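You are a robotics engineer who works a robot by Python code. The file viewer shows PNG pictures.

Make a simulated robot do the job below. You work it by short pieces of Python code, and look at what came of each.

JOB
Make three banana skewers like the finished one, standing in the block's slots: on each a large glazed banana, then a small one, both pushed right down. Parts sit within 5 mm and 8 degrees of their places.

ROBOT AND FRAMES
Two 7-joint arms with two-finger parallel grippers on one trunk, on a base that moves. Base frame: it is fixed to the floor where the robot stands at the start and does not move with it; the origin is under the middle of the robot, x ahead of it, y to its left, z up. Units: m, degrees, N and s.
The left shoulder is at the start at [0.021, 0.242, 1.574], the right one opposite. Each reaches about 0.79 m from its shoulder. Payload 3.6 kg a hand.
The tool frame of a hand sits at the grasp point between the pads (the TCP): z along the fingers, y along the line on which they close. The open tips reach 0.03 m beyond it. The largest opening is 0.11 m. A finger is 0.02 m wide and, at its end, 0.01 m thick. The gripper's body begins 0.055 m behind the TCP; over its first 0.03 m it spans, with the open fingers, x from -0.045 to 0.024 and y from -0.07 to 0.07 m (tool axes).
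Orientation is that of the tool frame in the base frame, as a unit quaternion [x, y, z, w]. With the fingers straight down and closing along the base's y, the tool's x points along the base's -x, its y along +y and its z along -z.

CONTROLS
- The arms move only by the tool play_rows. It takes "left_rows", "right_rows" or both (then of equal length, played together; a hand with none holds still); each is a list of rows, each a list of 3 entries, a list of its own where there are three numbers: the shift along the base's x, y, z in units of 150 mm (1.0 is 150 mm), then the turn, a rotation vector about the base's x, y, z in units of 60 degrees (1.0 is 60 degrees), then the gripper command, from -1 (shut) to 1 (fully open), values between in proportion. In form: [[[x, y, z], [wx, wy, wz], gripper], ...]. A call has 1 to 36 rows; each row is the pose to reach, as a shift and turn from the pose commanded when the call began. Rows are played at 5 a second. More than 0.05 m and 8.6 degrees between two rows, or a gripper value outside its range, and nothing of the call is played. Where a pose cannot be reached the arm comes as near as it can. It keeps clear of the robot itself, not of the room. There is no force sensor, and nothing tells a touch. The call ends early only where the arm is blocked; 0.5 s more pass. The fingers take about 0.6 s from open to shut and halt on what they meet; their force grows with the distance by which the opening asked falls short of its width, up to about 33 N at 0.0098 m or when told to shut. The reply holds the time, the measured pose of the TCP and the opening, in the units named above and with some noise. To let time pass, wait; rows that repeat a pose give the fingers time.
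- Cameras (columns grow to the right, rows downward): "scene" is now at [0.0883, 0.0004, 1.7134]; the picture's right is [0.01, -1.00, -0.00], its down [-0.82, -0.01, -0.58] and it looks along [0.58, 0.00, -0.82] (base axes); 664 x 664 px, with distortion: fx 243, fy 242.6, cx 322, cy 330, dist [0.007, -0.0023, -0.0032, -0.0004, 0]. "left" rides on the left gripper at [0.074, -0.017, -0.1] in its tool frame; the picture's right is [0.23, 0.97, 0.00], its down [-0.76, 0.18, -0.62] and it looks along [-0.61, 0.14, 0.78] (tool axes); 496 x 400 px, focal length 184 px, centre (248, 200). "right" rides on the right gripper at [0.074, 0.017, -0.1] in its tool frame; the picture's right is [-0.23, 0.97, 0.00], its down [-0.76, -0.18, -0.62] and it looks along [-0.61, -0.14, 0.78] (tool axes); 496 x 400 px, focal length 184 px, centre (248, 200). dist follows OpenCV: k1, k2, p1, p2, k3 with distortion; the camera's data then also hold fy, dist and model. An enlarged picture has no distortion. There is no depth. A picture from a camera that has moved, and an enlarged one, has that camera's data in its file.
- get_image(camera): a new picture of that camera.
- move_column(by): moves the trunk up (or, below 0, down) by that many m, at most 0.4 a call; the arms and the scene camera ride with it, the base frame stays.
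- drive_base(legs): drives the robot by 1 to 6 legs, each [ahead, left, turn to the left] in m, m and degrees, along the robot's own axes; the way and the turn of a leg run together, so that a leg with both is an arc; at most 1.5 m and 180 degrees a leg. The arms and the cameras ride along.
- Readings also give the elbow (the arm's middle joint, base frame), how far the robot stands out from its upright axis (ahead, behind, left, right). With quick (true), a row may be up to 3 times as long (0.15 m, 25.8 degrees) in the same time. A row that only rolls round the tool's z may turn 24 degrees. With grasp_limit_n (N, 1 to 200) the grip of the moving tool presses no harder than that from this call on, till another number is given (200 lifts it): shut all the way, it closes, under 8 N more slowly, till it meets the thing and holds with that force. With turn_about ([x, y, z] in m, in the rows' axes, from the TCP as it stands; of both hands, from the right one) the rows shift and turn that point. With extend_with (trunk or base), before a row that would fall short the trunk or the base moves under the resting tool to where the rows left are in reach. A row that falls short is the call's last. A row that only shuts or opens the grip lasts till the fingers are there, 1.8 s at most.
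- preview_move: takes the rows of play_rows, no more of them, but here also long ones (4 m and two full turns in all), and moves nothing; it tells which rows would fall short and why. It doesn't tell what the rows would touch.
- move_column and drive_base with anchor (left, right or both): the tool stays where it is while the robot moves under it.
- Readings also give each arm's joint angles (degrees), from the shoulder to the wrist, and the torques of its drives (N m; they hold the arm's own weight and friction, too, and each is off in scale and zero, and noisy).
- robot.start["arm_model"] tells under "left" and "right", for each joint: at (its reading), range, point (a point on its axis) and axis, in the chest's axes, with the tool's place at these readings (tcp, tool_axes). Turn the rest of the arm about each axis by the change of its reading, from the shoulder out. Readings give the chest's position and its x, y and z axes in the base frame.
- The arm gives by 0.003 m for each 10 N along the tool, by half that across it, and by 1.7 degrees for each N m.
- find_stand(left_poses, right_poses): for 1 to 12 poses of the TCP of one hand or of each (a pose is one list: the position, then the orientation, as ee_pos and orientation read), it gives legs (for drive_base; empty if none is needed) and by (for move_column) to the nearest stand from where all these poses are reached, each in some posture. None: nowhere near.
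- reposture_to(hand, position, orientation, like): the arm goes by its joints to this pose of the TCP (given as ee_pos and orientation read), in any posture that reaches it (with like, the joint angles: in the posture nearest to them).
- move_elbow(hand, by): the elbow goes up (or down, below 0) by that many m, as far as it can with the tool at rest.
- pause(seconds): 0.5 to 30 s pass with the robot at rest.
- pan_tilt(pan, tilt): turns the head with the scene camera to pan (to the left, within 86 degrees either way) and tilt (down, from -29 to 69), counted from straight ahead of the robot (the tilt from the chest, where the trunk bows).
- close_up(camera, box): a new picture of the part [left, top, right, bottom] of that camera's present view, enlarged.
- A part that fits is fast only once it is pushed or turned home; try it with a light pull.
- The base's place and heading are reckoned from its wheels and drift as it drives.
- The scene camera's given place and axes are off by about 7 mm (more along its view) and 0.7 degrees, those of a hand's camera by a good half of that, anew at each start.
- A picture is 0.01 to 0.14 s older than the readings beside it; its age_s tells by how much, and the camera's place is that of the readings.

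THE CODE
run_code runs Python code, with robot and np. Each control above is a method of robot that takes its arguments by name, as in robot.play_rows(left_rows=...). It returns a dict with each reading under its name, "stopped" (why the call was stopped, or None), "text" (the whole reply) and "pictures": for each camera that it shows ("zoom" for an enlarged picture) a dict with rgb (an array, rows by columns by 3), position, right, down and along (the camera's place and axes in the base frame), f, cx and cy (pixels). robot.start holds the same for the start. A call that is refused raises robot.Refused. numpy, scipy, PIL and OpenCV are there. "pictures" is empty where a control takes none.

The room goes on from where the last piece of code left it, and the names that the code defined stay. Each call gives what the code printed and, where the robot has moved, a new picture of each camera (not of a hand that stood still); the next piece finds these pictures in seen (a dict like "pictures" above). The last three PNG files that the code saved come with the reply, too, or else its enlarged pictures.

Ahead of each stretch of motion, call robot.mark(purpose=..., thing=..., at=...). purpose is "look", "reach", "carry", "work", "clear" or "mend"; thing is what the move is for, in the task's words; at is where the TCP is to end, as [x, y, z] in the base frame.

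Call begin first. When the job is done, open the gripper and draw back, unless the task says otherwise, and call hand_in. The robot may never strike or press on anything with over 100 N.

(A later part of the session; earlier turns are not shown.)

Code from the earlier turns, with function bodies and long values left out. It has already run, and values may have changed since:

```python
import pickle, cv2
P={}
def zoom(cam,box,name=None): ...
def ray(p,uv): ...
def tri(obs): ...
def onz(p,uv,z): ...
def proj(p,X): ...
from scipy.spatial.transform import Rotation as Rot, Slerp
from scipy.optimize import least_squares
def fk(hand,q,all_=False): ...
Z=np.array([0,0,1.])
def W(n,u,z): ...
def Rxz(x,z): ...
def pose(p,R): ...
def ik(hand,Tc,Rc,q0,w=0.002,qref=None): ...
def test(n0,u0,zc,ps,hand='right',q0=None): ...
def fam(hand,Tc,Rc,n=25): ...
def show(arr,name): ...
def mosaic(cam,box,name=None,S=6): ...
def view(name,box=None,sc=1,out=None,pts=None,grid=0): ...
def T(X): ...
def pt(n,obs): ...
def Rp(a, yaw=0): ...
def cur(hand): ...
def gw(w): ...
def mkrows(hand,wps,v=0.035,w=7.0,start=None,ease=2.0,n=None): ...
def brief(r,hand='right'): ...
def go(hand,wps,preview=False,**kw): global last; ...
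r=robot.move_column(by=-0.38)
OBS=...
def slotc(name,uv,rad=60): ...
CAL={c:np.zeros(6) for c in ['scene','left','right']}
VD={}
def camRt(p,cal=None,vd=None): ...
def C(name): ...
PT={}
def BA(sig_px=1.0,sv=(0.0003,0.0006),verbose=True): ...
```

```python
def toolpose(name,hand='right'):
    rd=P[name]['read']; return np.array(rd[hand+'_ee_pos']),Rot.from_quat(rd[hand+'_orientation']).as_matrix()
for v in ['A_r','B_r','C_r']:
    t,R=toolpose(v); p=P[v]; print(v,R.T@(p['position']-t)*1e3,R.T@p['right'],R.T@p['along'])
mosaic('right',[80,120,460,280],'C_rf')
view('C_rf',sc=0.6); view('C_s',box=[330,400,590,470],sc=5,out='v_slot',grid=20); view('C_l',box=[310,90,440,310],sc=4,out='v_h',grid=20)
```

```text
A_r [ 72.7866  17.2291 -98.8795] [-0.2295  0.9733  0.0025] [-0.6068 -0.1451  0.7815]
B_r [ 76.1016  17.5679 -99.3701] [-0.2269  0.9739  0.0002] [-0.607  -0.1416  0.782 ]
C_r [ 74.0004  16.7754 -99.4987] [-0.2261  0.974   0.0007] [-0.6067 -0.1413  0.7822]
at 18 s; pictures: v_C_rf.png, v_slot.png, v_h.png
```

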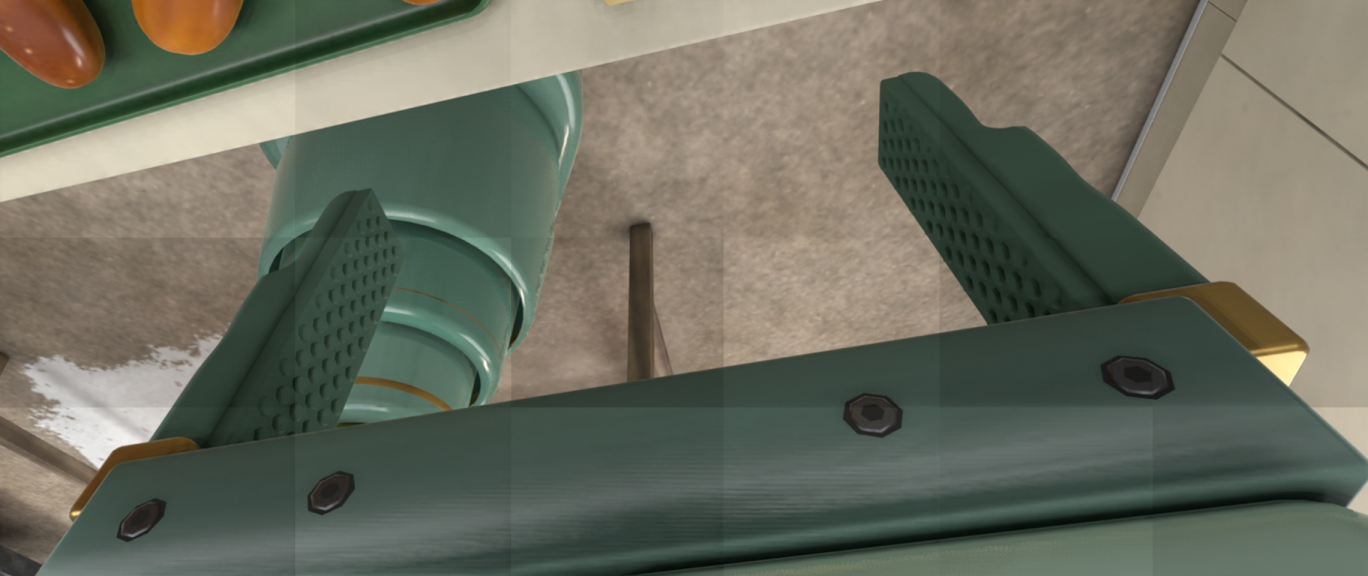

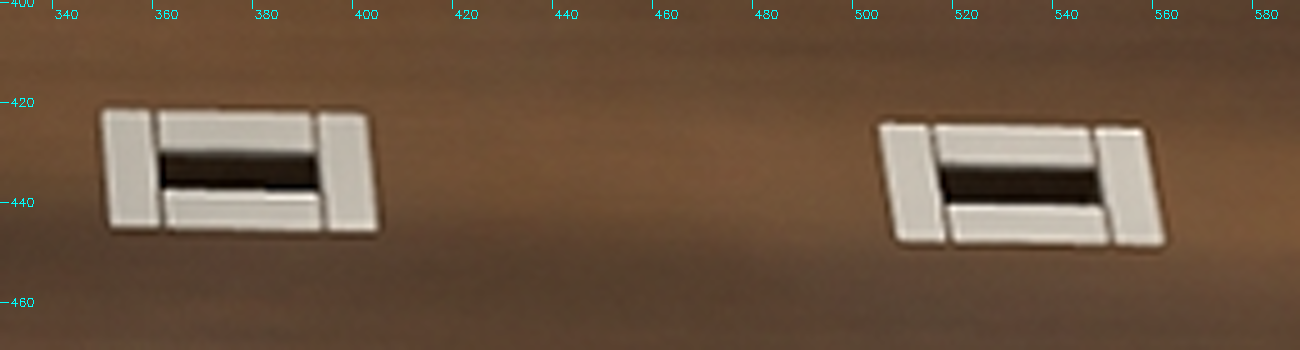

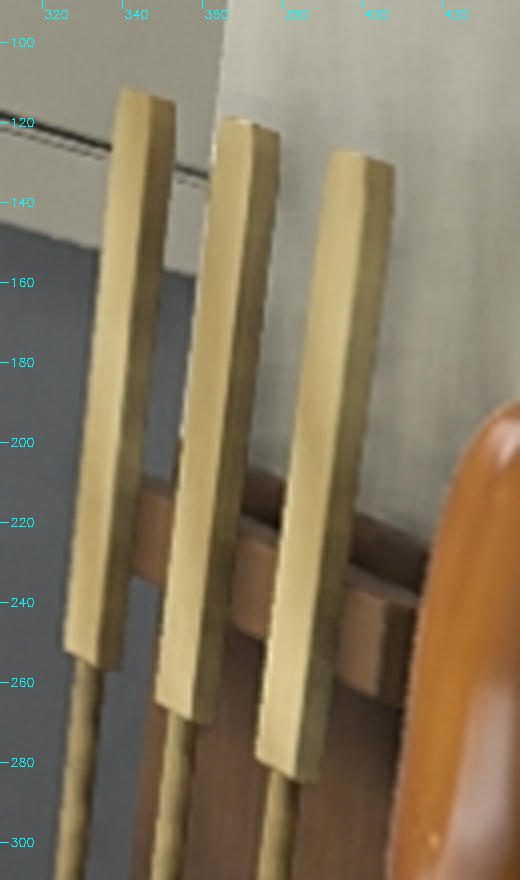

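```python
az=np.arctan2(0.2276,0.9738); el=np.arccos(0.7824)
def RTC(hand):
    s=1 if hand=='right' else -1
    al=np.array([-np.sin(el)*np.cos(az),-s*np.sin(el)*np.sin(az),np.cos(el)]); ri=np.array([-s*np.sin(az),np.cos(az),0]); return np.column_stack([ri,np.cross(al,ri),al]),np.array([0.074,s*0.017,-0.1])
def tool_of(p,hand=None):
    if isinstance(p,str): p=P[p]
    R,o=camRt(p,np.zeros(6)) ; Rt,tt=RTC(hand or p['cam']); Rw=R@Rt.T; return o-Rw@tt,Rw
def camtool(hand='right'):
    p=dict(robot.get_image(camera=hand)['pictures'][hand]); p['cam']=hand; return tool_of(p)
t,R=tool_of('C_rf'); print(T(t),T(R[:,0]),T(R[:,2]))
for uv,y in [((371,189),-.055),((404,251),-.055),((881,80),.055),((879,161),.055)]:
    o,d=ray(C('C_rf'),np.array(uv)/0.6); o=R.T@(o-t); d=R.T@d; print((o+d*(y-o[1])/d[1])*1e3)
for uvs in [((141,519),(1137,377)),((331,492),(872,415))]:
    out=[]
    for uv in uvs:
        o,d=ray(C('C_rf'),np.array(uv)/0.6); o=R.T@(o-t); d=R.T@d; out.append((o+d*(0.024-o[0])/d[0])*1e3)
    print(out)
for v in ['A_r','B_r','C_r']: print(v,T(tool_of(v)[0]),T(toolpose(v)[0]))
for v in ['A_l','B_l','C_l']: print(v,T(tool_of(v)[0]),T(toolpose(v,'left')[0]))
tips=[t+R@np.array([x,y,0.03]) for x in(-.01,.01) for y in (-.055,.055,-.065,.065)]
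view('C_s',box=[920,560,1350,760],sc=3,pts=[proj(C('C_s'),x) for x in tips],out='v_a'); view('C_l',box=[0,20,220,170],sc=5,pts=[proj(C('C_l'),x) for x in tips],out='v_b')
view('C_rf',sc=0.6,pts=[proj(C('C_rf'),x) for x in tips],out='v_c')
```

```text
[0.6009 0.1925 0.9499] [ 0.9842  0.002  -0.177 ] [-0.177   0.0029 -0.9842]
[ 11.044  -55.      26.6456]
[ -6.8283 -55.      27.2422]
[12.5844 55.     24.1085]
[-5.3841 55.     23.8859]
[array([ 24.    , -46.1777, -65.5628]), array([ 24.    ,  46.9844, -65.4338])]
[array([ 24.    , -25.0698, -65.5441]), array([ 24.    ,  25.9342, -65.4862])]
A_r [0.5407 0.3634 1.1084] [0.5394 0.3635 1.1094]
B_r [0.6022 0.1917 1.3286] [0.6003 0.1923 1.3295]
C_r [0.6009 0.1925 0.9499] [0.601  0.1923 0.9504]
A_l [0.5311 0.7083 1.0561] [0.5289 0.7079 1.0554]
B_l [0.6626 0.7412 1.3502] [0.6625 0.7389 1.3501]
C_l [0.6618 0.7392 0.9717] [0.6604 0.7399 0.9709]
at 18 s; pictures: v_a.png, v_b.png, v_c.png
```

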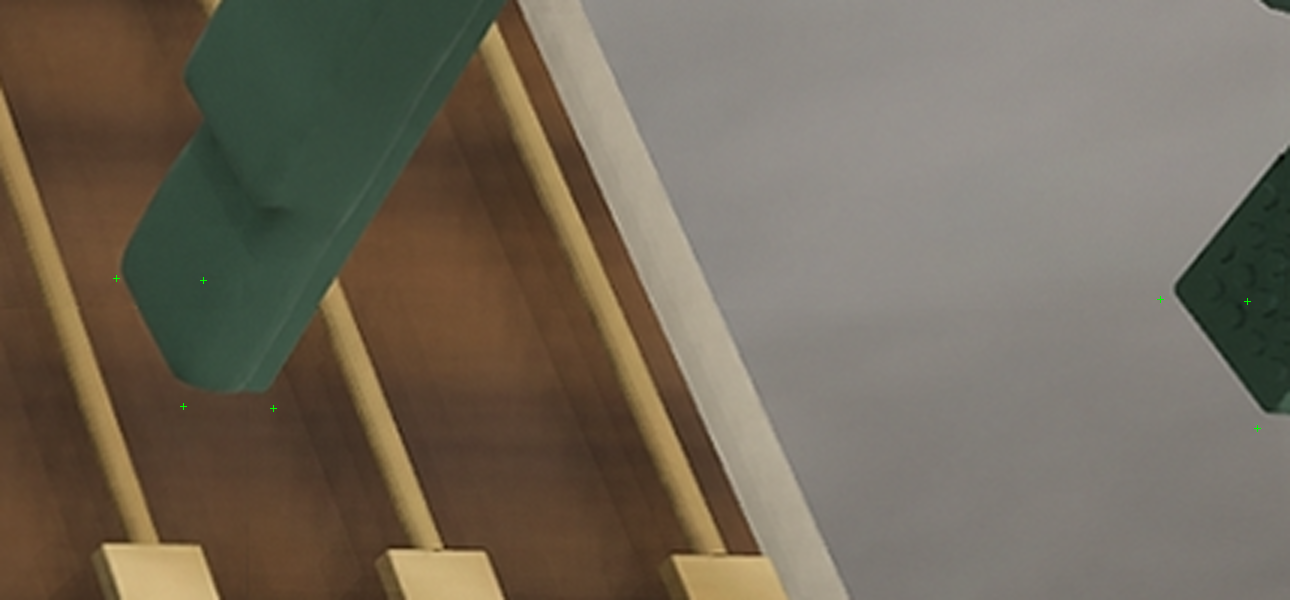

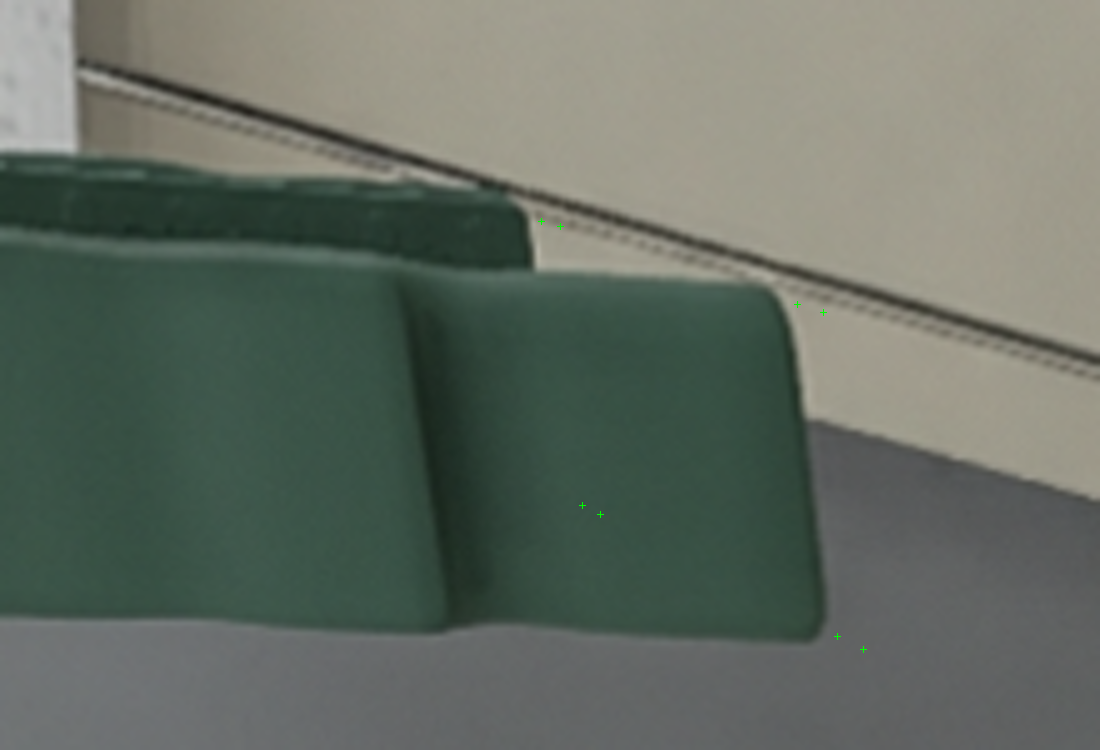

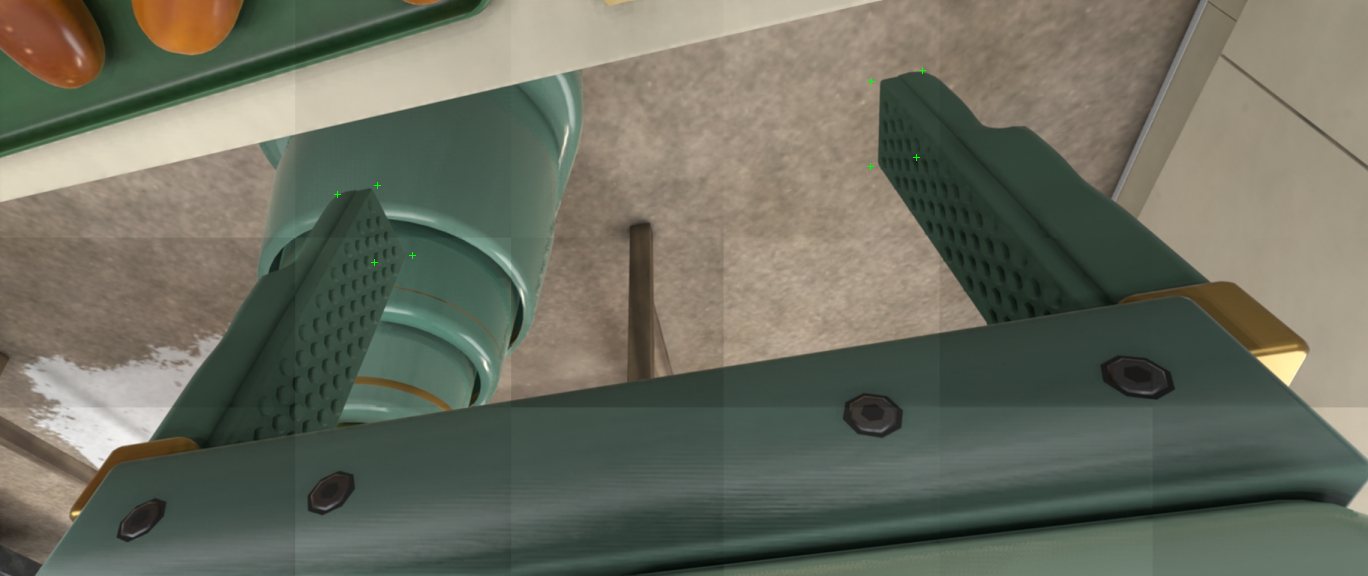

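```python
view('C_s',box=[890,720,1240,890],sc=4,out='v_a',grid=20); view('C_r',box=[1330,360,1660,740],sc=2.5,out='v_b',grid=20)
view('C_s',box=[980,830,1140,890],sc=8,out='v_c',grid=20)
```

```text
at 18 s; pictures: v_a.png, v_b.png, v_c.png
```

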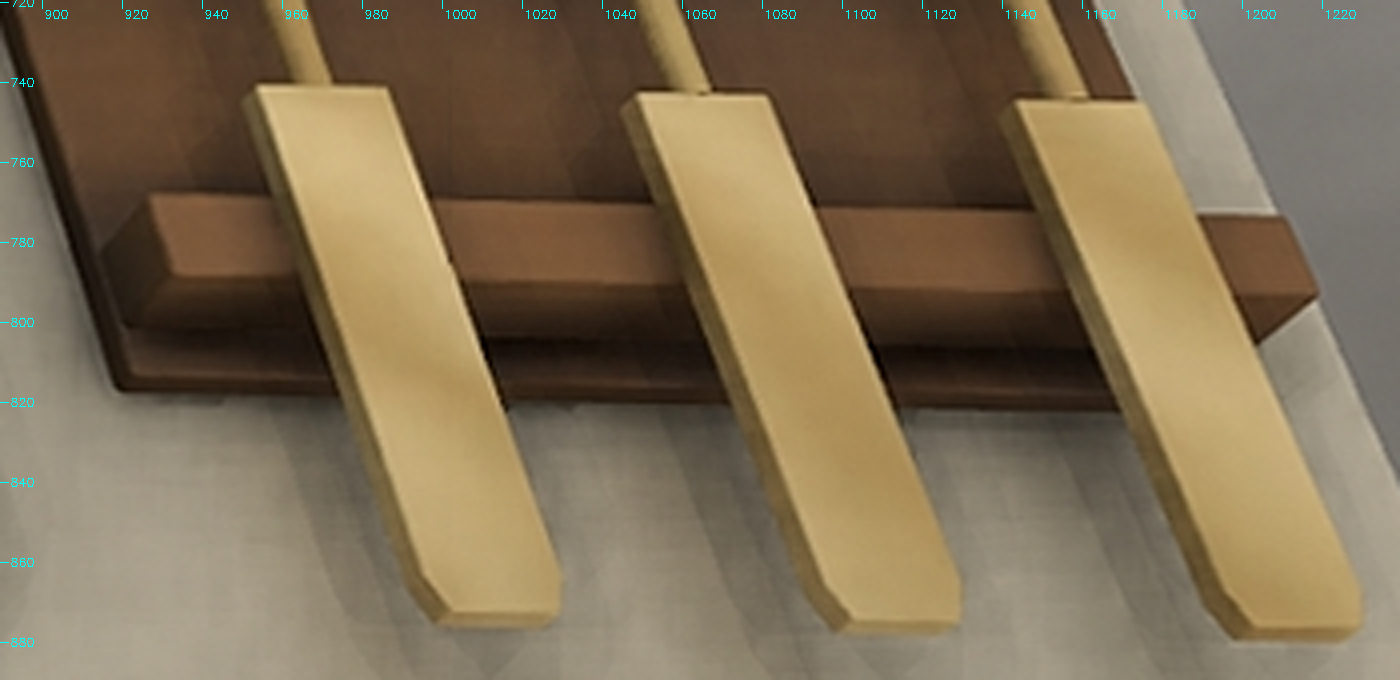

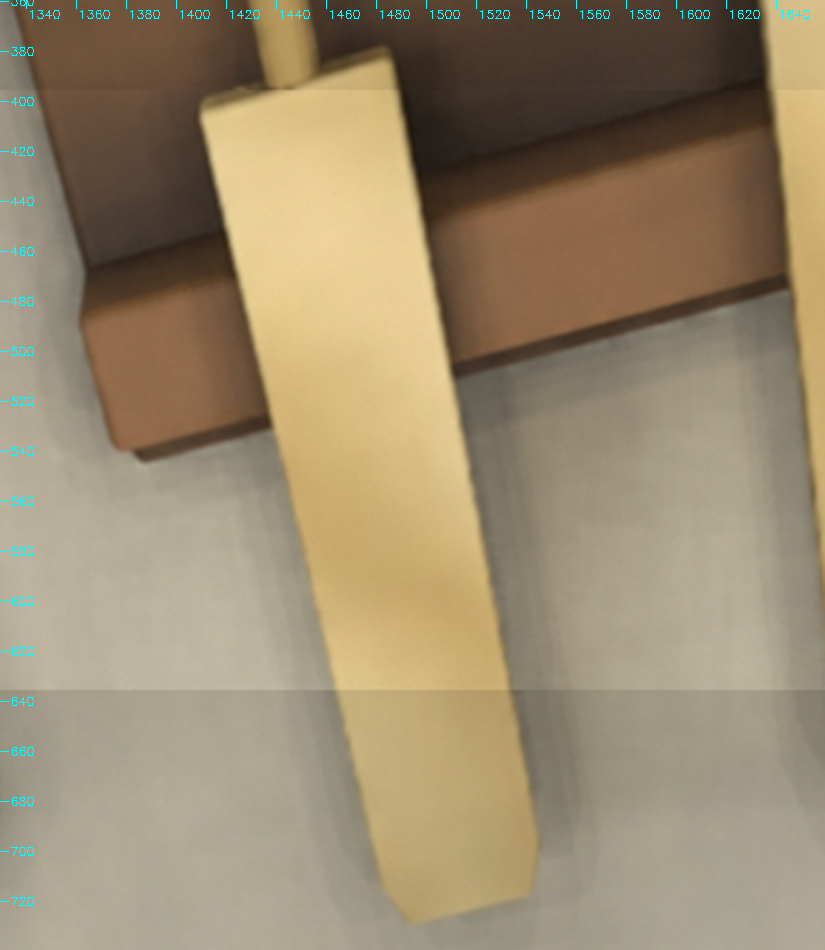

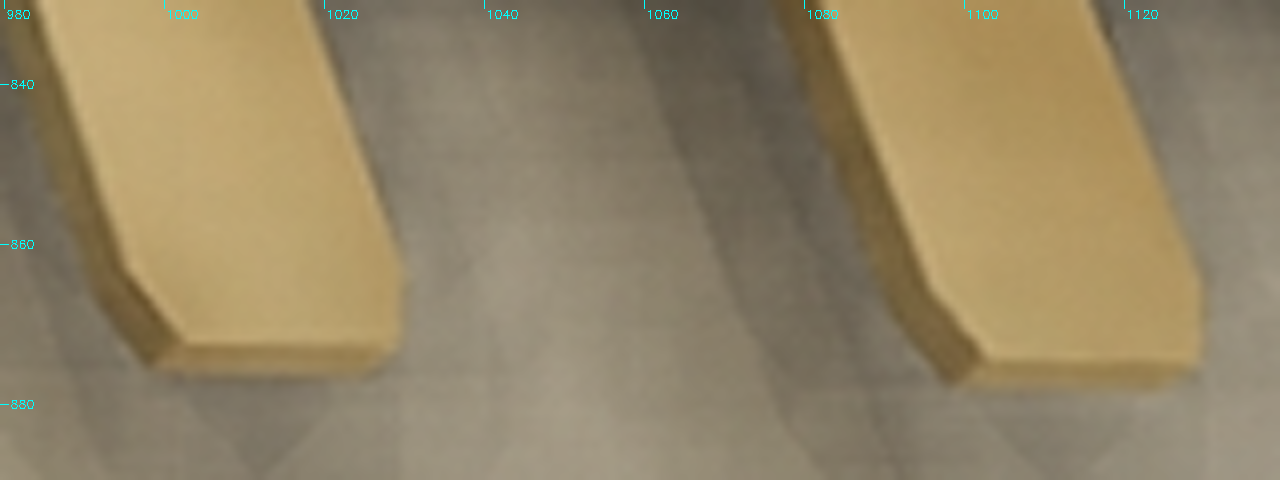

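```python
OBS['C_s'].update(rl_far=(927,767.5),rl_near=(932.5,787.5),rr_far=(1210,773),rr_near=(1218.5,793),rl_base=(915,783),h1L=(953.5,740.5),h1R=(986,741.2),h2L=(1048.3,742.5),h2R=(1081,743.2),h3L=(1142.7,744.3),h3R=(1175.5,745),h1e=(1015.5,872.3),h2e=(1115.7,874.2),h3e=(1216,876))
OBS['C_r'].update(rl_far=(1361,489),rl_near=(1376,540),rr_far=(2019,304),rr_near=(2015,367),rl_base=(1364,468),h1L=(1409.5,404.5),h1R=(1487,383),h1e=(1517,722.5))
LEVEL=[['BTBL','BTBR','BTFL','BTFR','s0','s1','s2','s3'],['BBFL','BBFR'],['h1L','h1R','h2L','h2R','h3L','h3R'],['rl_far','rl_near','rr_far','rr_near']]
import inspect
def BA(sig_px=1.0,sv=(0.0003,0.0006),verbose=True):
    views=list(OBS); names=sorted({k for v in views for k in OBS[v] if sum(k in OBS[w] for w in views)>1}); cams=list(CAL)
    X0=np.array([PT[k] if k in PT else tri([(C(v),OBS[v][k]) for v in views if k in OBS[v]])[0] for k in names])
    x0=np.r_[np.concatenate([CAL[c] for c in cams]),np.concatenate([VD.get(v,np.zeros(6)) for v in views]),X0.ravel()]
    idx={v:[names.index(k) for k in OBS[v] if k in names] for v in views}; uv={v:np.array([OBS[v][k] for k in OBS[v] if k in names],float) for v in views}
    lev=[[names.index(k) for k in g if k in names] for g in LEVEL]; base={v:camRt(P[v],np.zeros(6)) for v in views}
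    def res(x,split=False):
        cal=x[:18].reshape(3,6); vd=x[18:18+6*len(views)].reshape(-1,6); X=x[18+6*len(views):].reshape(-1,3); out={}
        cc=np.array([cal[cams.index(P[v]['cam'])] for v in views])+vd; dR=Rot.from_rotvec(cc[:,3:]).as_matrix()
        for i,v in enumerate(views):
            p=P[v]; R0,o0=base[v]; d=(X[idx[v]]-o0-R0@cc[i,:3])@(R0@dR[i])
            out[v]=(d[:,:2]/d[:,2:]*p['f']+[p['cx'],p['cy']]-uv[v])
        if split: return out
        pri=[(cal/np.array([[.007]*3+[.012]*3,[.004]*3+[.007]*3,[.004]*3+[.007]*3])).ravel(),(vd/np.array([sv[0]]*3+[sv[1]]*3)).ravel()]
        pri+=[(X[g,2]-X[g,2].mean())/0.0002 for g in lev]
        return np.concatenate([o.ravel()/sig_px for o in out.values()]+pri)
    s=least_squares(res,x0,x_scale=1e-3,loss='soft_l1',f_scale=2.0,max_nfev=30)
    x=s.x; cov=np.linalg.inv(s.jac.T@s.jac); sd=np.sqrt(np.diag(cov))
    for i,c_ in enumerate(cams): CAL[c_]=x[6*i:6*i+6]
    for i,v in enumerate(views): VD[v]=x[18+6*i:24+6*i]
    o=18+6*len(views)
    for i,k in enumerate(names): PT[k]=x[o+3*i:o+3*i+3]
    if verbose:
        for i,c_ in enumerate(cams): print(c_,np.round(CAL[c_][:3]*1e3,2),np.round(np.degrees(CAL[c_][3:]),2),'sd',np.round(sd[6*i:6*i+3]*1e3,2),np.round(np.degrees(sd[6*i+3:6*i+6]),2))
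        for v,e in res(x,True).items():
            ks=[k for k in OBS[v] if k in names]; n_=np.linalg.norm(e,axis=1)
            print(v,'rms',round(float(np.sqrt((n_**2).mean())),2),'worst',ks[n_.argmax()],np.round(e[n_.argmax()],1),'vd',np.round(VD[v][:3]*1e3,2),np.round(np.degrees(VD[v][3:]),3))
        if verbose>1:
            for i,k in enumerate(names): print(k,T(PT[k]),np.round(sd[o+3*i:o+3*i+3]*1e3,2))
BA(verbose=2)
for uv,y in [((371,189),-.055),((404,251),-.055),((881,80),.055),((879,161),.055)]:
    o,d=ray(C('C_rf'),np.array(uv)/0.6); o=R.T@(o-t); d=R.T@d; print((o+d*(y-o[1])/d[1])*1e3)
for uvs in [((141,519),(1137,377)),((331,492),(872,415))]:
    out=[]
    for uv in uvs:
        o,d=ray(C('C_rf'),np.array(uv)/0.6); o=R.T@(o-t); d=R.T@d; out.append((o+d*(0.024-o[0])/d[0])*1e3)
    print(out)
for nm,ob in dict(a=[('C_s',(920+270/3,560+390/3)),('C_l',(790/5,20+290/5)),('C_rf',(404/.6,251/.6))],b=[('C_s',(920+1173/3,560+290/3)),('C_rf',(881/.6,80/.6))],c=[('C_s',(920+1267/3,560+413/3)),('C_l',(524/5,20+200/5)),('C_rf',(879/.6,161/.6))]).items():
    X,e=tri([(C(v),uv) for v,uv in ob]); print(nm,R.T@(X-t)*1e3,e)
```

```text
scene [-2.78 -3.88  0.16] [-0.18  0.36 -0.25] sd [1.51 1.57 1.18] [0.1  0.12 0.12]
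left [-1.92 -4.16 -6.27] [0.12 0.12 0.07] sd [1.08 1.28 0.76] [0.12 0.07 0.09]
right [-3.31  4.54 -1.17] [ 0.22 -0.03 -0.34] sd [0.7  0.97 0.94] [0.07 0.12 0.11]
B_s rms 1.0 worst BTFL [ 0.1 -2. ] vd [-0.01 -0.02  0.01] [ 0.001 -0.013  0.005]
C_s rms 0.66 worst rr_near [ 1.1 -0.6] vd [ 0.01  0.01 -0.  ] [-0.002  0.014 -0.005]
A_r rms 1.08 worst h2e [-3.1  0.5] vd [ 0.05  0.12 -0.12] [-0.002  0.017 -0.015]
B_r rms 0.76 worst h3L [-0.5  1.3] vd [-0.01 -0.07  0.08] [ 0.     0.002 -0.   ]
C_r rms 0.8 worst h2e [-1.8 -0.2] vd [-0.06 -0.03  0.03] [ 0.003 -0.019  0.013]
A_l rms 0.48 worst BBFR [-0.8 -0.2] vd [-0.07 -0.03 -0.11] [ 0.007 -0.022 -0.002]
B_l rms 1.03 worst BTFL [ 1.4 -2. ] vd [-0.12 -0.22 -0.08] [ 0.026 -0.022 -0.027]
C_l rms 1.08 worst BTBL [-1.9 -0. ] vd [0.19 0.23 0.17] [-0.034  0.054  0.031]
BBFL [0.7292 0.5545 0.7816] [0.81 0.71 1.33]
BBFR [0.7299 0.2454 0.7814] [0.51 0.85 1.33]
BTBL [0.8271 0.5551 0.8356] [0.84 0.9  1.21]
BTBR [0.8287 0.2456 0.8357] [0.56 0.96 1.21]
BTFL [0.7287 0.5545 0.8356] [0.75 0.68 1.21]
BTFR [0.7297 0.2457 0.8357] [0.5  0.75 1.22]
h1L [0.6404 0.1969 0.8026] [0.41 0.39 1.33]
h1R [0.6402 0.1827 0.8026] [0.44 0.4  1.33]
h1e [0.5796 0.1899 0.8024] [0.42 0.35 1.34]
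h2L [0.6405 0.1569 0.8026] [0.49 0.42 1.33]
h2R [0.6403 0.1429 0.8026] [0.51 0.43 1.33]
h2e [0.5797 0.1496 0.8021] [0.5  0.4  1.35]
h3L [0.6407 0.117  0.8026] [0.57 0.47 1.34]
h3R [0.6404 0.1029 0.8026] [0.6  0.48 1.34]
h3e [0.5799 0.1097 0.8026] [0.58 0.43 1.36]
rl_base [0.6289 0.2096 0.7864] [0.42 0.39 1.41]
rl_far [0.6288 0.2097 0.7987] [0.41 0.39 1.34]
rl_near [0.6197 0.2096 0.7986] [0.41 0.38 1.34]
rr_far [0.6295 0.0903 0.7986] [0.65 0.5  1.35]
rr_near [0.6202 0.0898 0.7985] [0.65 0.5  1.35]
s0 [0.7785 0.5084 0.8356] [0.73 0.79 1.21]
s1 [0.7788 0.436  0.8358] [0.6  0.77 1.22]
s2 [0.7789 0.3639 0.8358] [0.53 0.79 1.22]
s3 [0.7791 0.2918 0.8359] [0.5  0.83 1.21]
t0 [0.782  0.5082 1.0303] [0.81 0.89 1.2 ]
t1 [0.8142 0.1902 0.8015] [0.85 1.37 1.77]
t2 [0.8144 0.1499 0.8016] [0.88 1.51 1.8 ]
t3 [0.8144 0.1103 0.8019] [0.76 1.3  1.52]
[ 11.1168 -55.      26.1246]
[ -6.7078 -55.      26.7487]
[12.1721 55.     24.7865]
[-5.8765 55.     24.5213]
[array([ 24.    , -46.2668, -65.7407]), array([ 24.    ,  46.6532, -65.5755])]
[array([ 24.    , -25.2387, -65.7139]), array([ 24.    ,  25.6328, -65.636 ])]
a [ -8.8412 -55.9298  29.5289] [0.001, 0.001, 0.0007]
b [10.348  56.1944 28.9308] [0.0002, 0.0002]
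c [-9.1539 56.2689 28.8073] [0.0004, 0.0009, 0.0006]
at 18 s; pictures: none, as the robot has not moved
```

```python
def cur(hand): return camtool(hand)
def state(hand='right'):
    t,R=camtool(hand); print('cam-tool',T(t),'x',T(R[:,0]),'y',T(R[:,1]),'z',T(R[:,2])); return t,R
def L(x): return list(map(float,x))
G1=W(0.6469,0.190,0.8217); RG=Rp(105)
robot.mark(purpose="reach",thing="first skewer",at=L(G1))
go('right',[(G1+Z*0.022,RG,gw(0.030))],v=0.025,w=5); state()
mosaic('right',[170,60,340,240],'D_r'); mosaic('scene',[430,300,520,385],'D_s'); mosaic('left',[170,25,260,110],'D_l')
view('D_r');view('D_s',sc=2);view('D_l',sc=2)
```

```text
t 19.5 stopped None tcp [0.6452 0.1899 0.8436] x [ 0.967   0.0004 -0.2549] z [-0.2549  0.001  -0.967 ] w 0.0303 q [62.2, 47.6, -64.0, 80.3, 115.3, -120.0, -109.9] tau [15.92, 4.46, 6.14, 2.49, -0.1, 0.0, 0.01] chest [0.2122 0.5266 1.194 ]
cam-tool [0.6458 0.1901 0.8421] x [ 0.9677 -0.0004 -0.252 ] y [-0.0003 -1.      0.0004] z [-0.252  -0.0003 -0.9677]
at 19 s; pictures: scene, right, v_D_r.png, v_D_s.png, v_D_l.png
```

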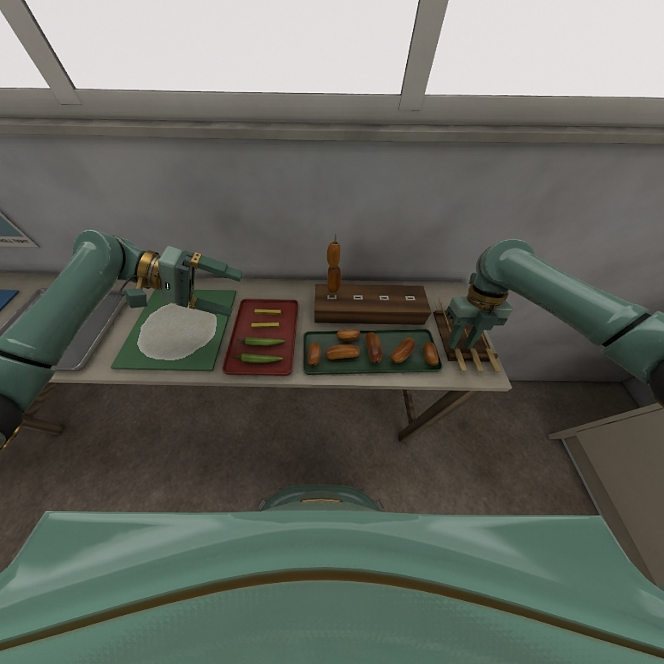

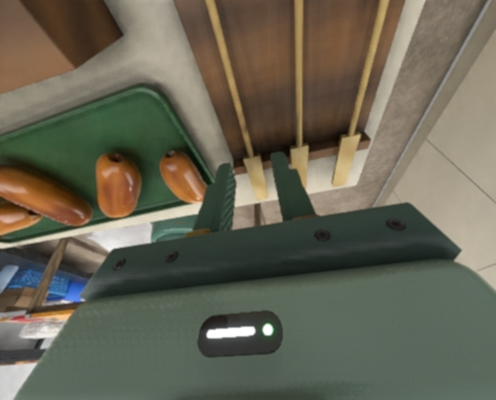

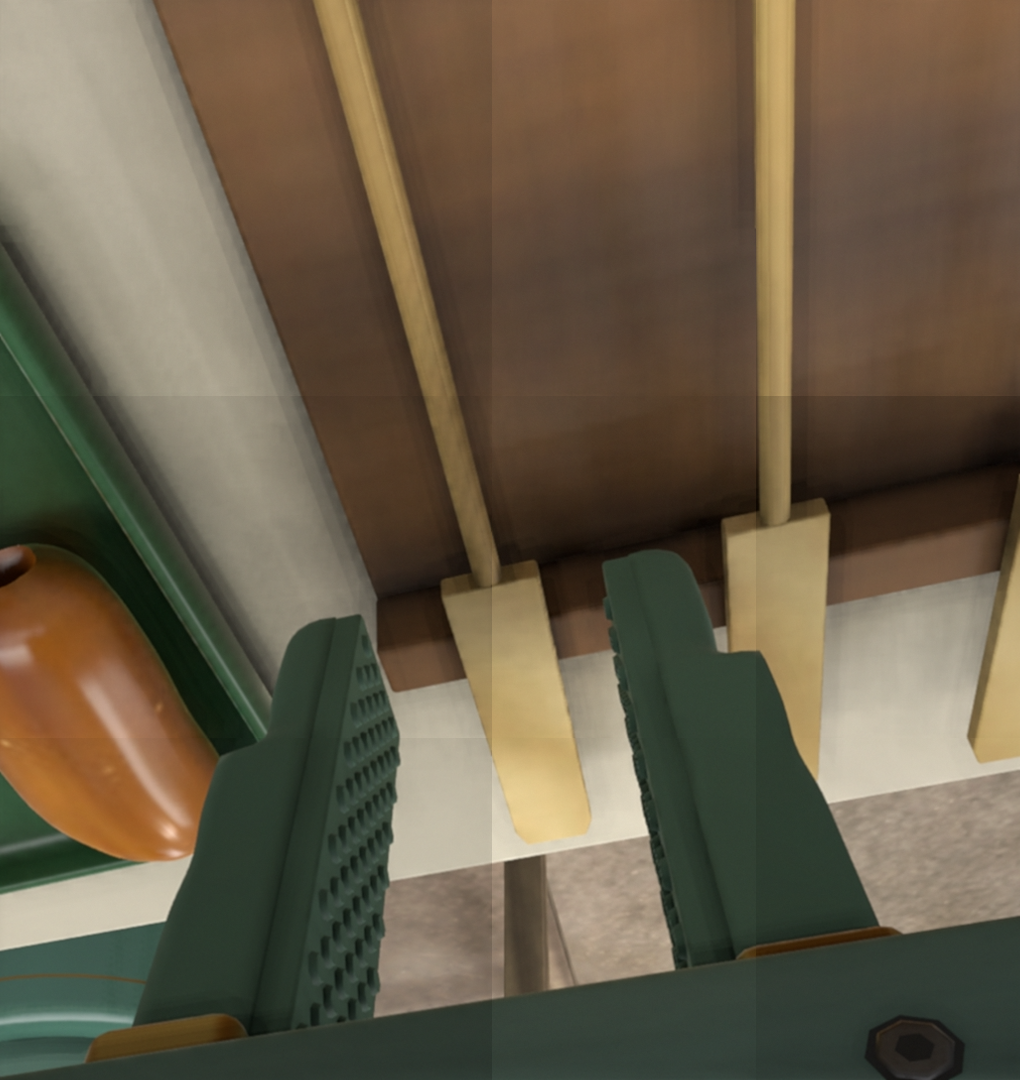

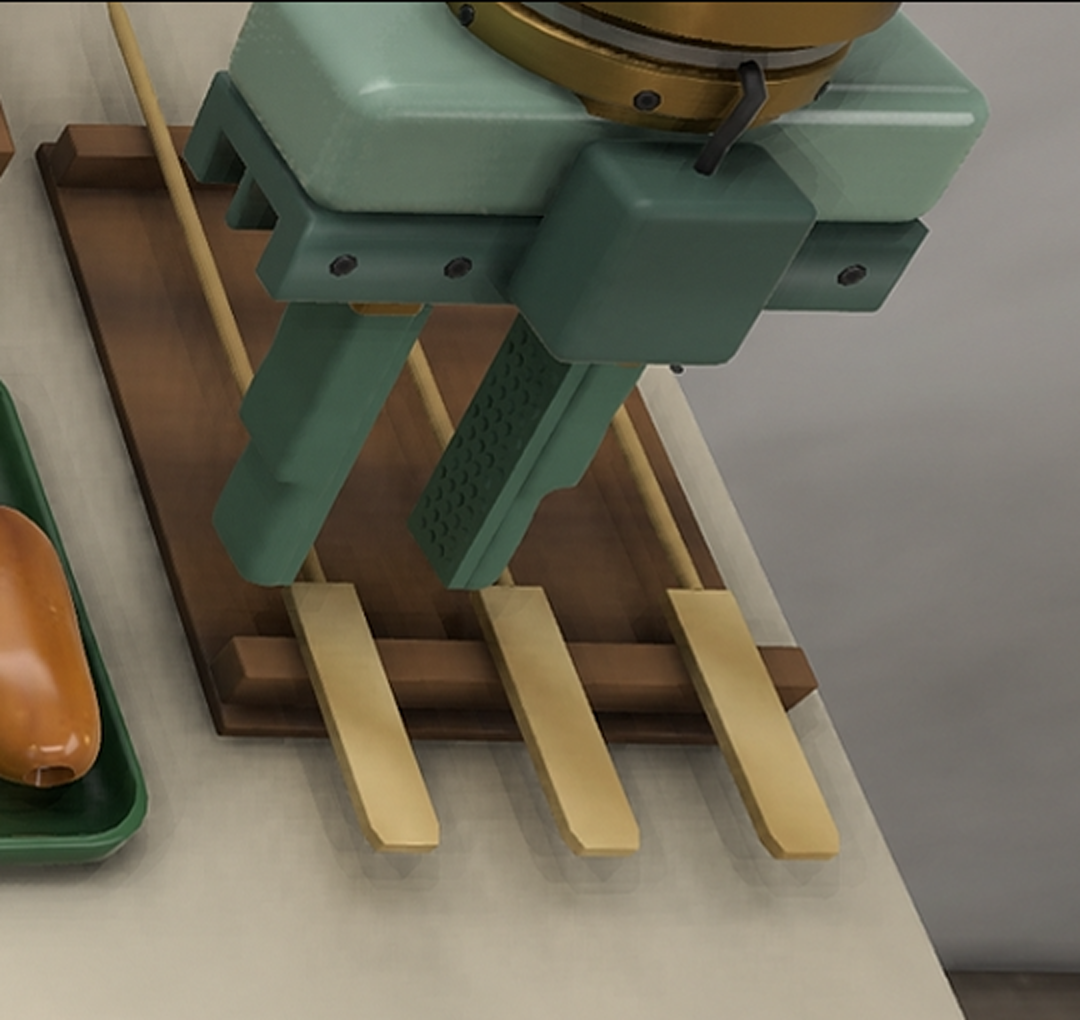

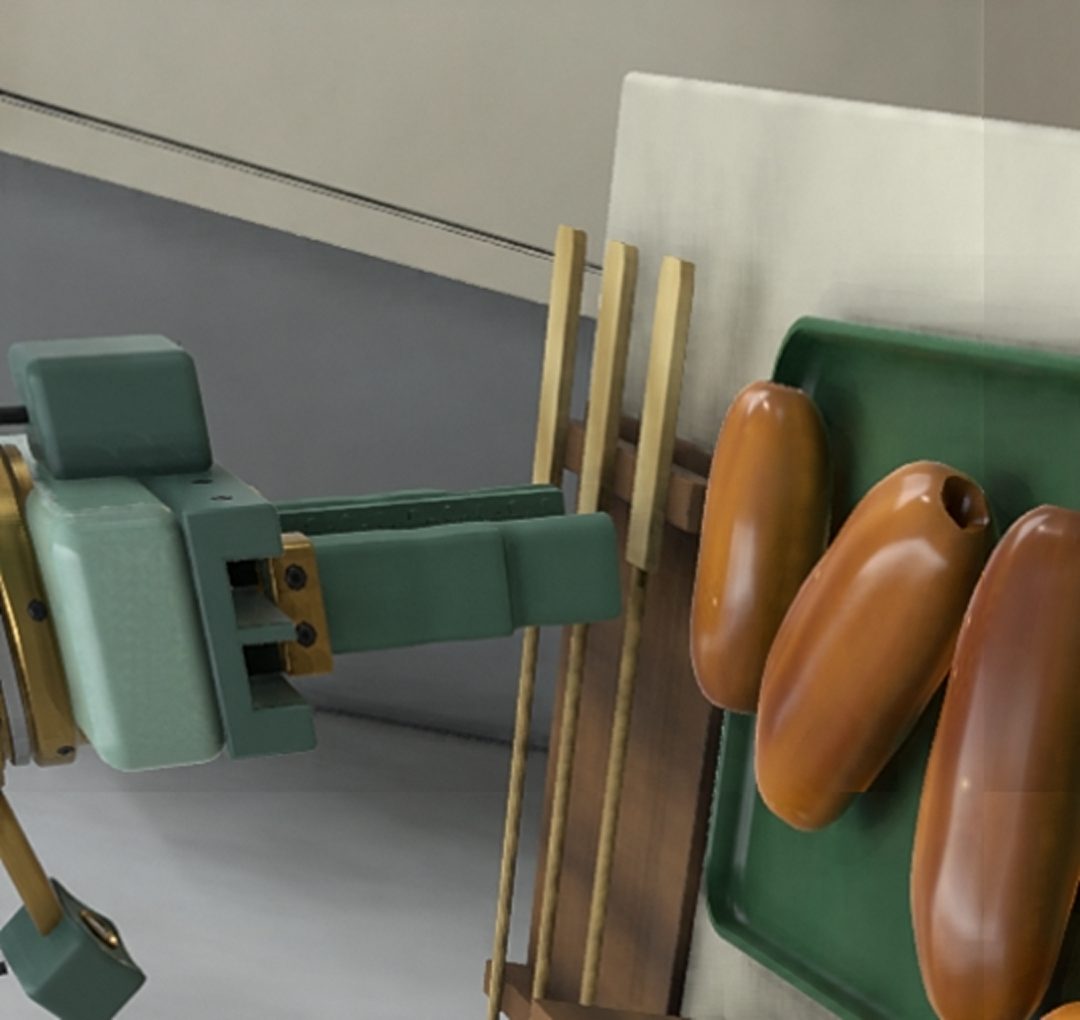

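```python
for k in ['h1L','h1R','h2L','h2R','h1e','rl_far','rl_near','rl_base']: print(k,proj(C('D_r'),PT[k]))
view('D_r',box=[360,480,860,860],sc=2.5,pts=[proj(C('D_r'),PT[k]) for k in ['h1L','h1R','h2L','h2R','h1e','rl_far','rl_near','rl_base']],out='v_a',grid=20)
t,R=tool_of('D_r'); tips=[t+R@np.array([x,y,0.0285]) for x in(-.009,.01) for y in (-.015,.015,-.025)]
view('D_l',box=[220,200,370,340],sc=6,pts=[proj(C('D_l'),x) for x in tips+[PT['h1L'],PT['rl_far'],PT['rl_near']]],out='v_b')
view('D_s',box=[90,220,300,360],sc=5,pts=[proj(C('D_s'),x) for x in tips+[PT['h1L'],PT['rl_far'],PT['rl_near']]],out='v_c')
```

```text
h1L [440.8067 600.1063]
h1R [539.2647 580.08  ]
h2L [726.2626 539.0223]
h2R [830.8718 518.238 ]
h1e [556.0438 841.1246]
rl_far [376.2645 657.1824]
rl_near [393.0449 697.054 ]
rl_base [376.7449 603.286 ]
at 19 s; pictures: v_a.png, v_b.png, v_c.png
```

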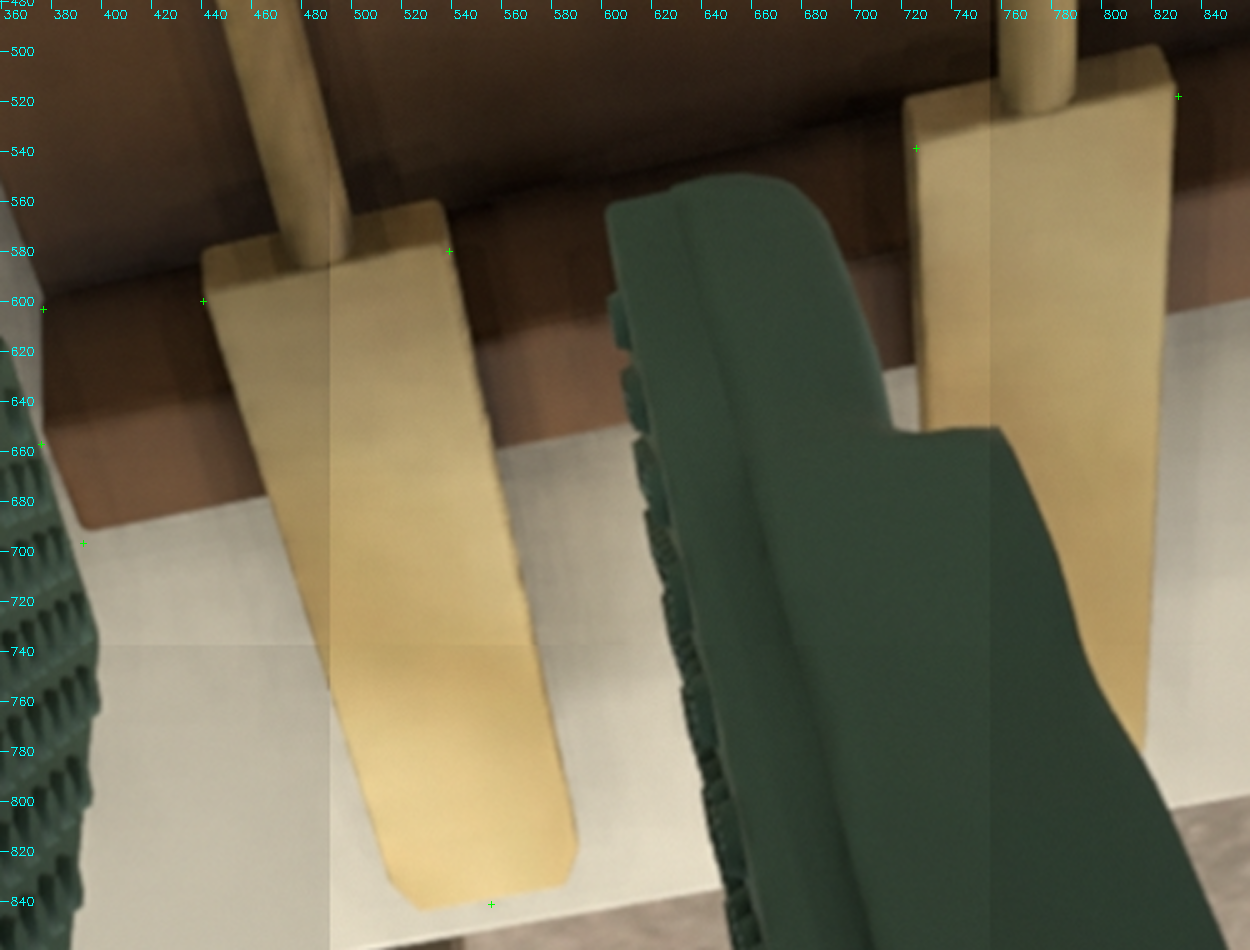

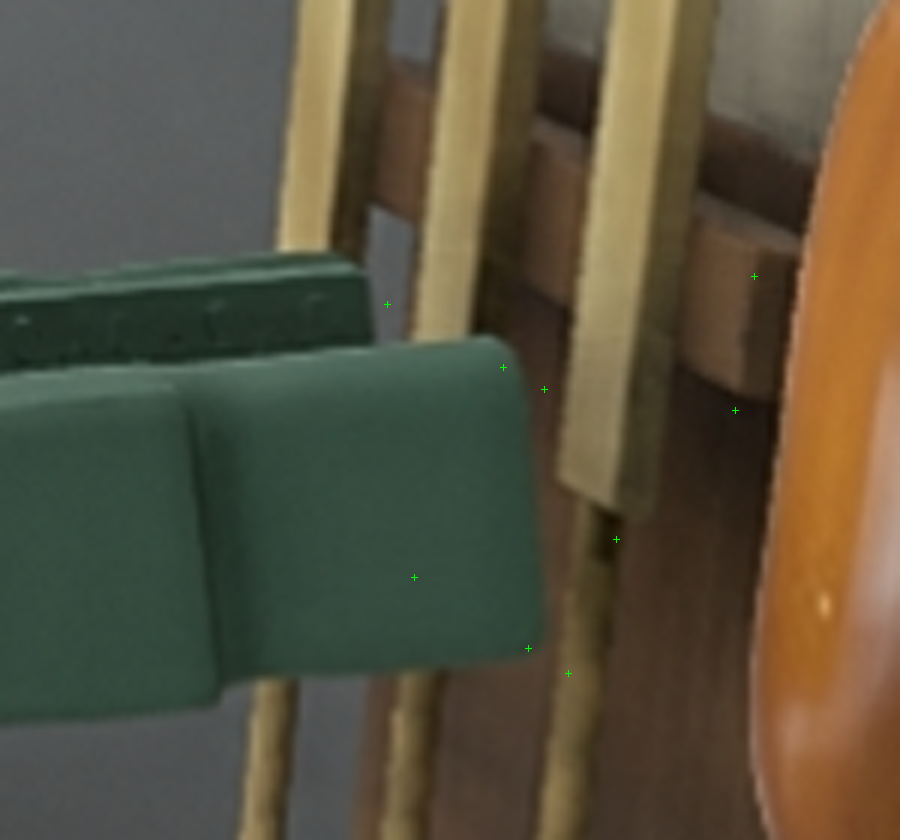

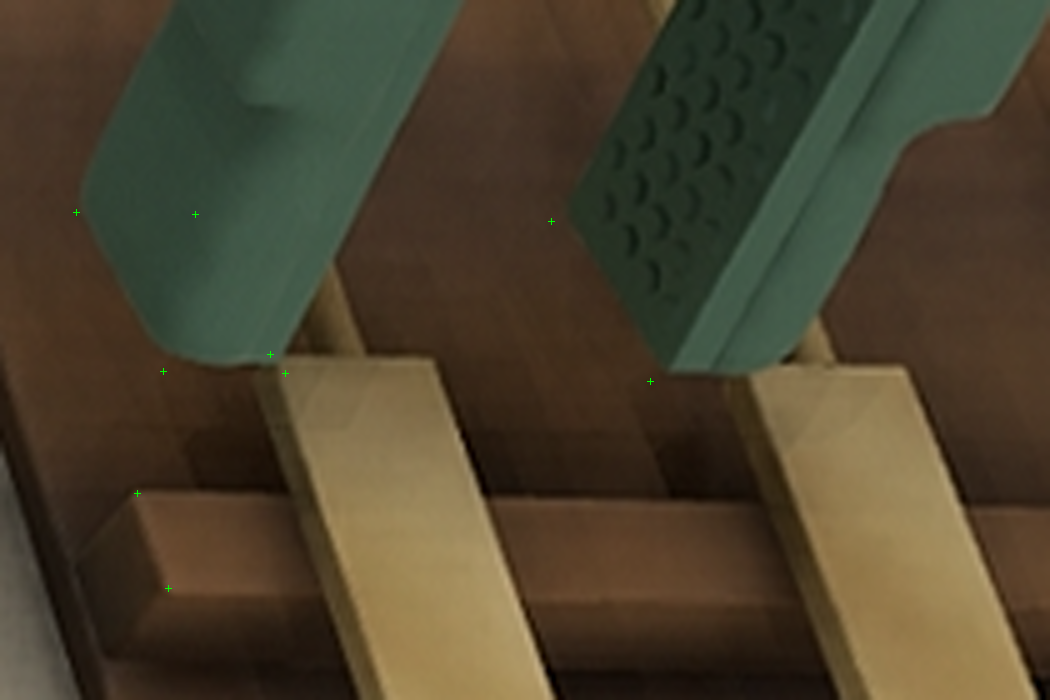

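```python
OBS['C_l'].update(h1L=(384.3,284.1),h1R=(373.6,279.6),h2L=(359.1,270.1),h2R=(348.6,265.3),h3L=(335.3,256.6),h3R=(325.3,252.1),rl_near=(405.8,239.8),rl_far=(403.8,263.8))
OBS['D_r']=dict(h1L=(441.7,595.7),h1R=(538.5,575),h2L=(725.7,535.7),h2R=(830.5,515),h1e=(557.7,838.5),rl_near=(394,692),rl_far=(377.3,651),rl_base=(377,599.3))
mosaic('right',[60,15,142,81],'D_r2'); view('D_r2',sc=2,grid=20,pts=[proj(C('D_r2'),PT[k]) for k in ['BTFR','BBFR']])
mosaic('right',[310,120,392,186],'D_r3'); view('D_r3',sc=2,grid=20,pts=[proj(C('D_r3'),PT[k]) for k in ['h3L','h3R','h3e','rr_far','rr_near']])
for v in ['C_l','D_l','C_s','D_s']: print(v,P[v]['position'],P[v]['along'],P[v]['right'])
```

```text
C_l [0.8529 0.5424 1.0294] [ 0.3212 -0.828  -0.4596] [-0.0546  0.4683 -0.8819]
D_l [0.8526 0.5431 1.0288] [ 0.3202 -0.828  -0.4605] [-0.0538  0.4694 -0.8813]
C_s [0.4892 0.3716 1.331 ] [ 0.5389 -0.2057 -0.8169] [-0.3566 -0.9342  0.    ]
D_s [0.489  0.3717 1.331 ] [ 0.539  -0.2058 -0.8168] [-0.3567 -0.9342  0.    ]
at 19 s; pictures: v_D_r2.png, v_D_r3.png
```

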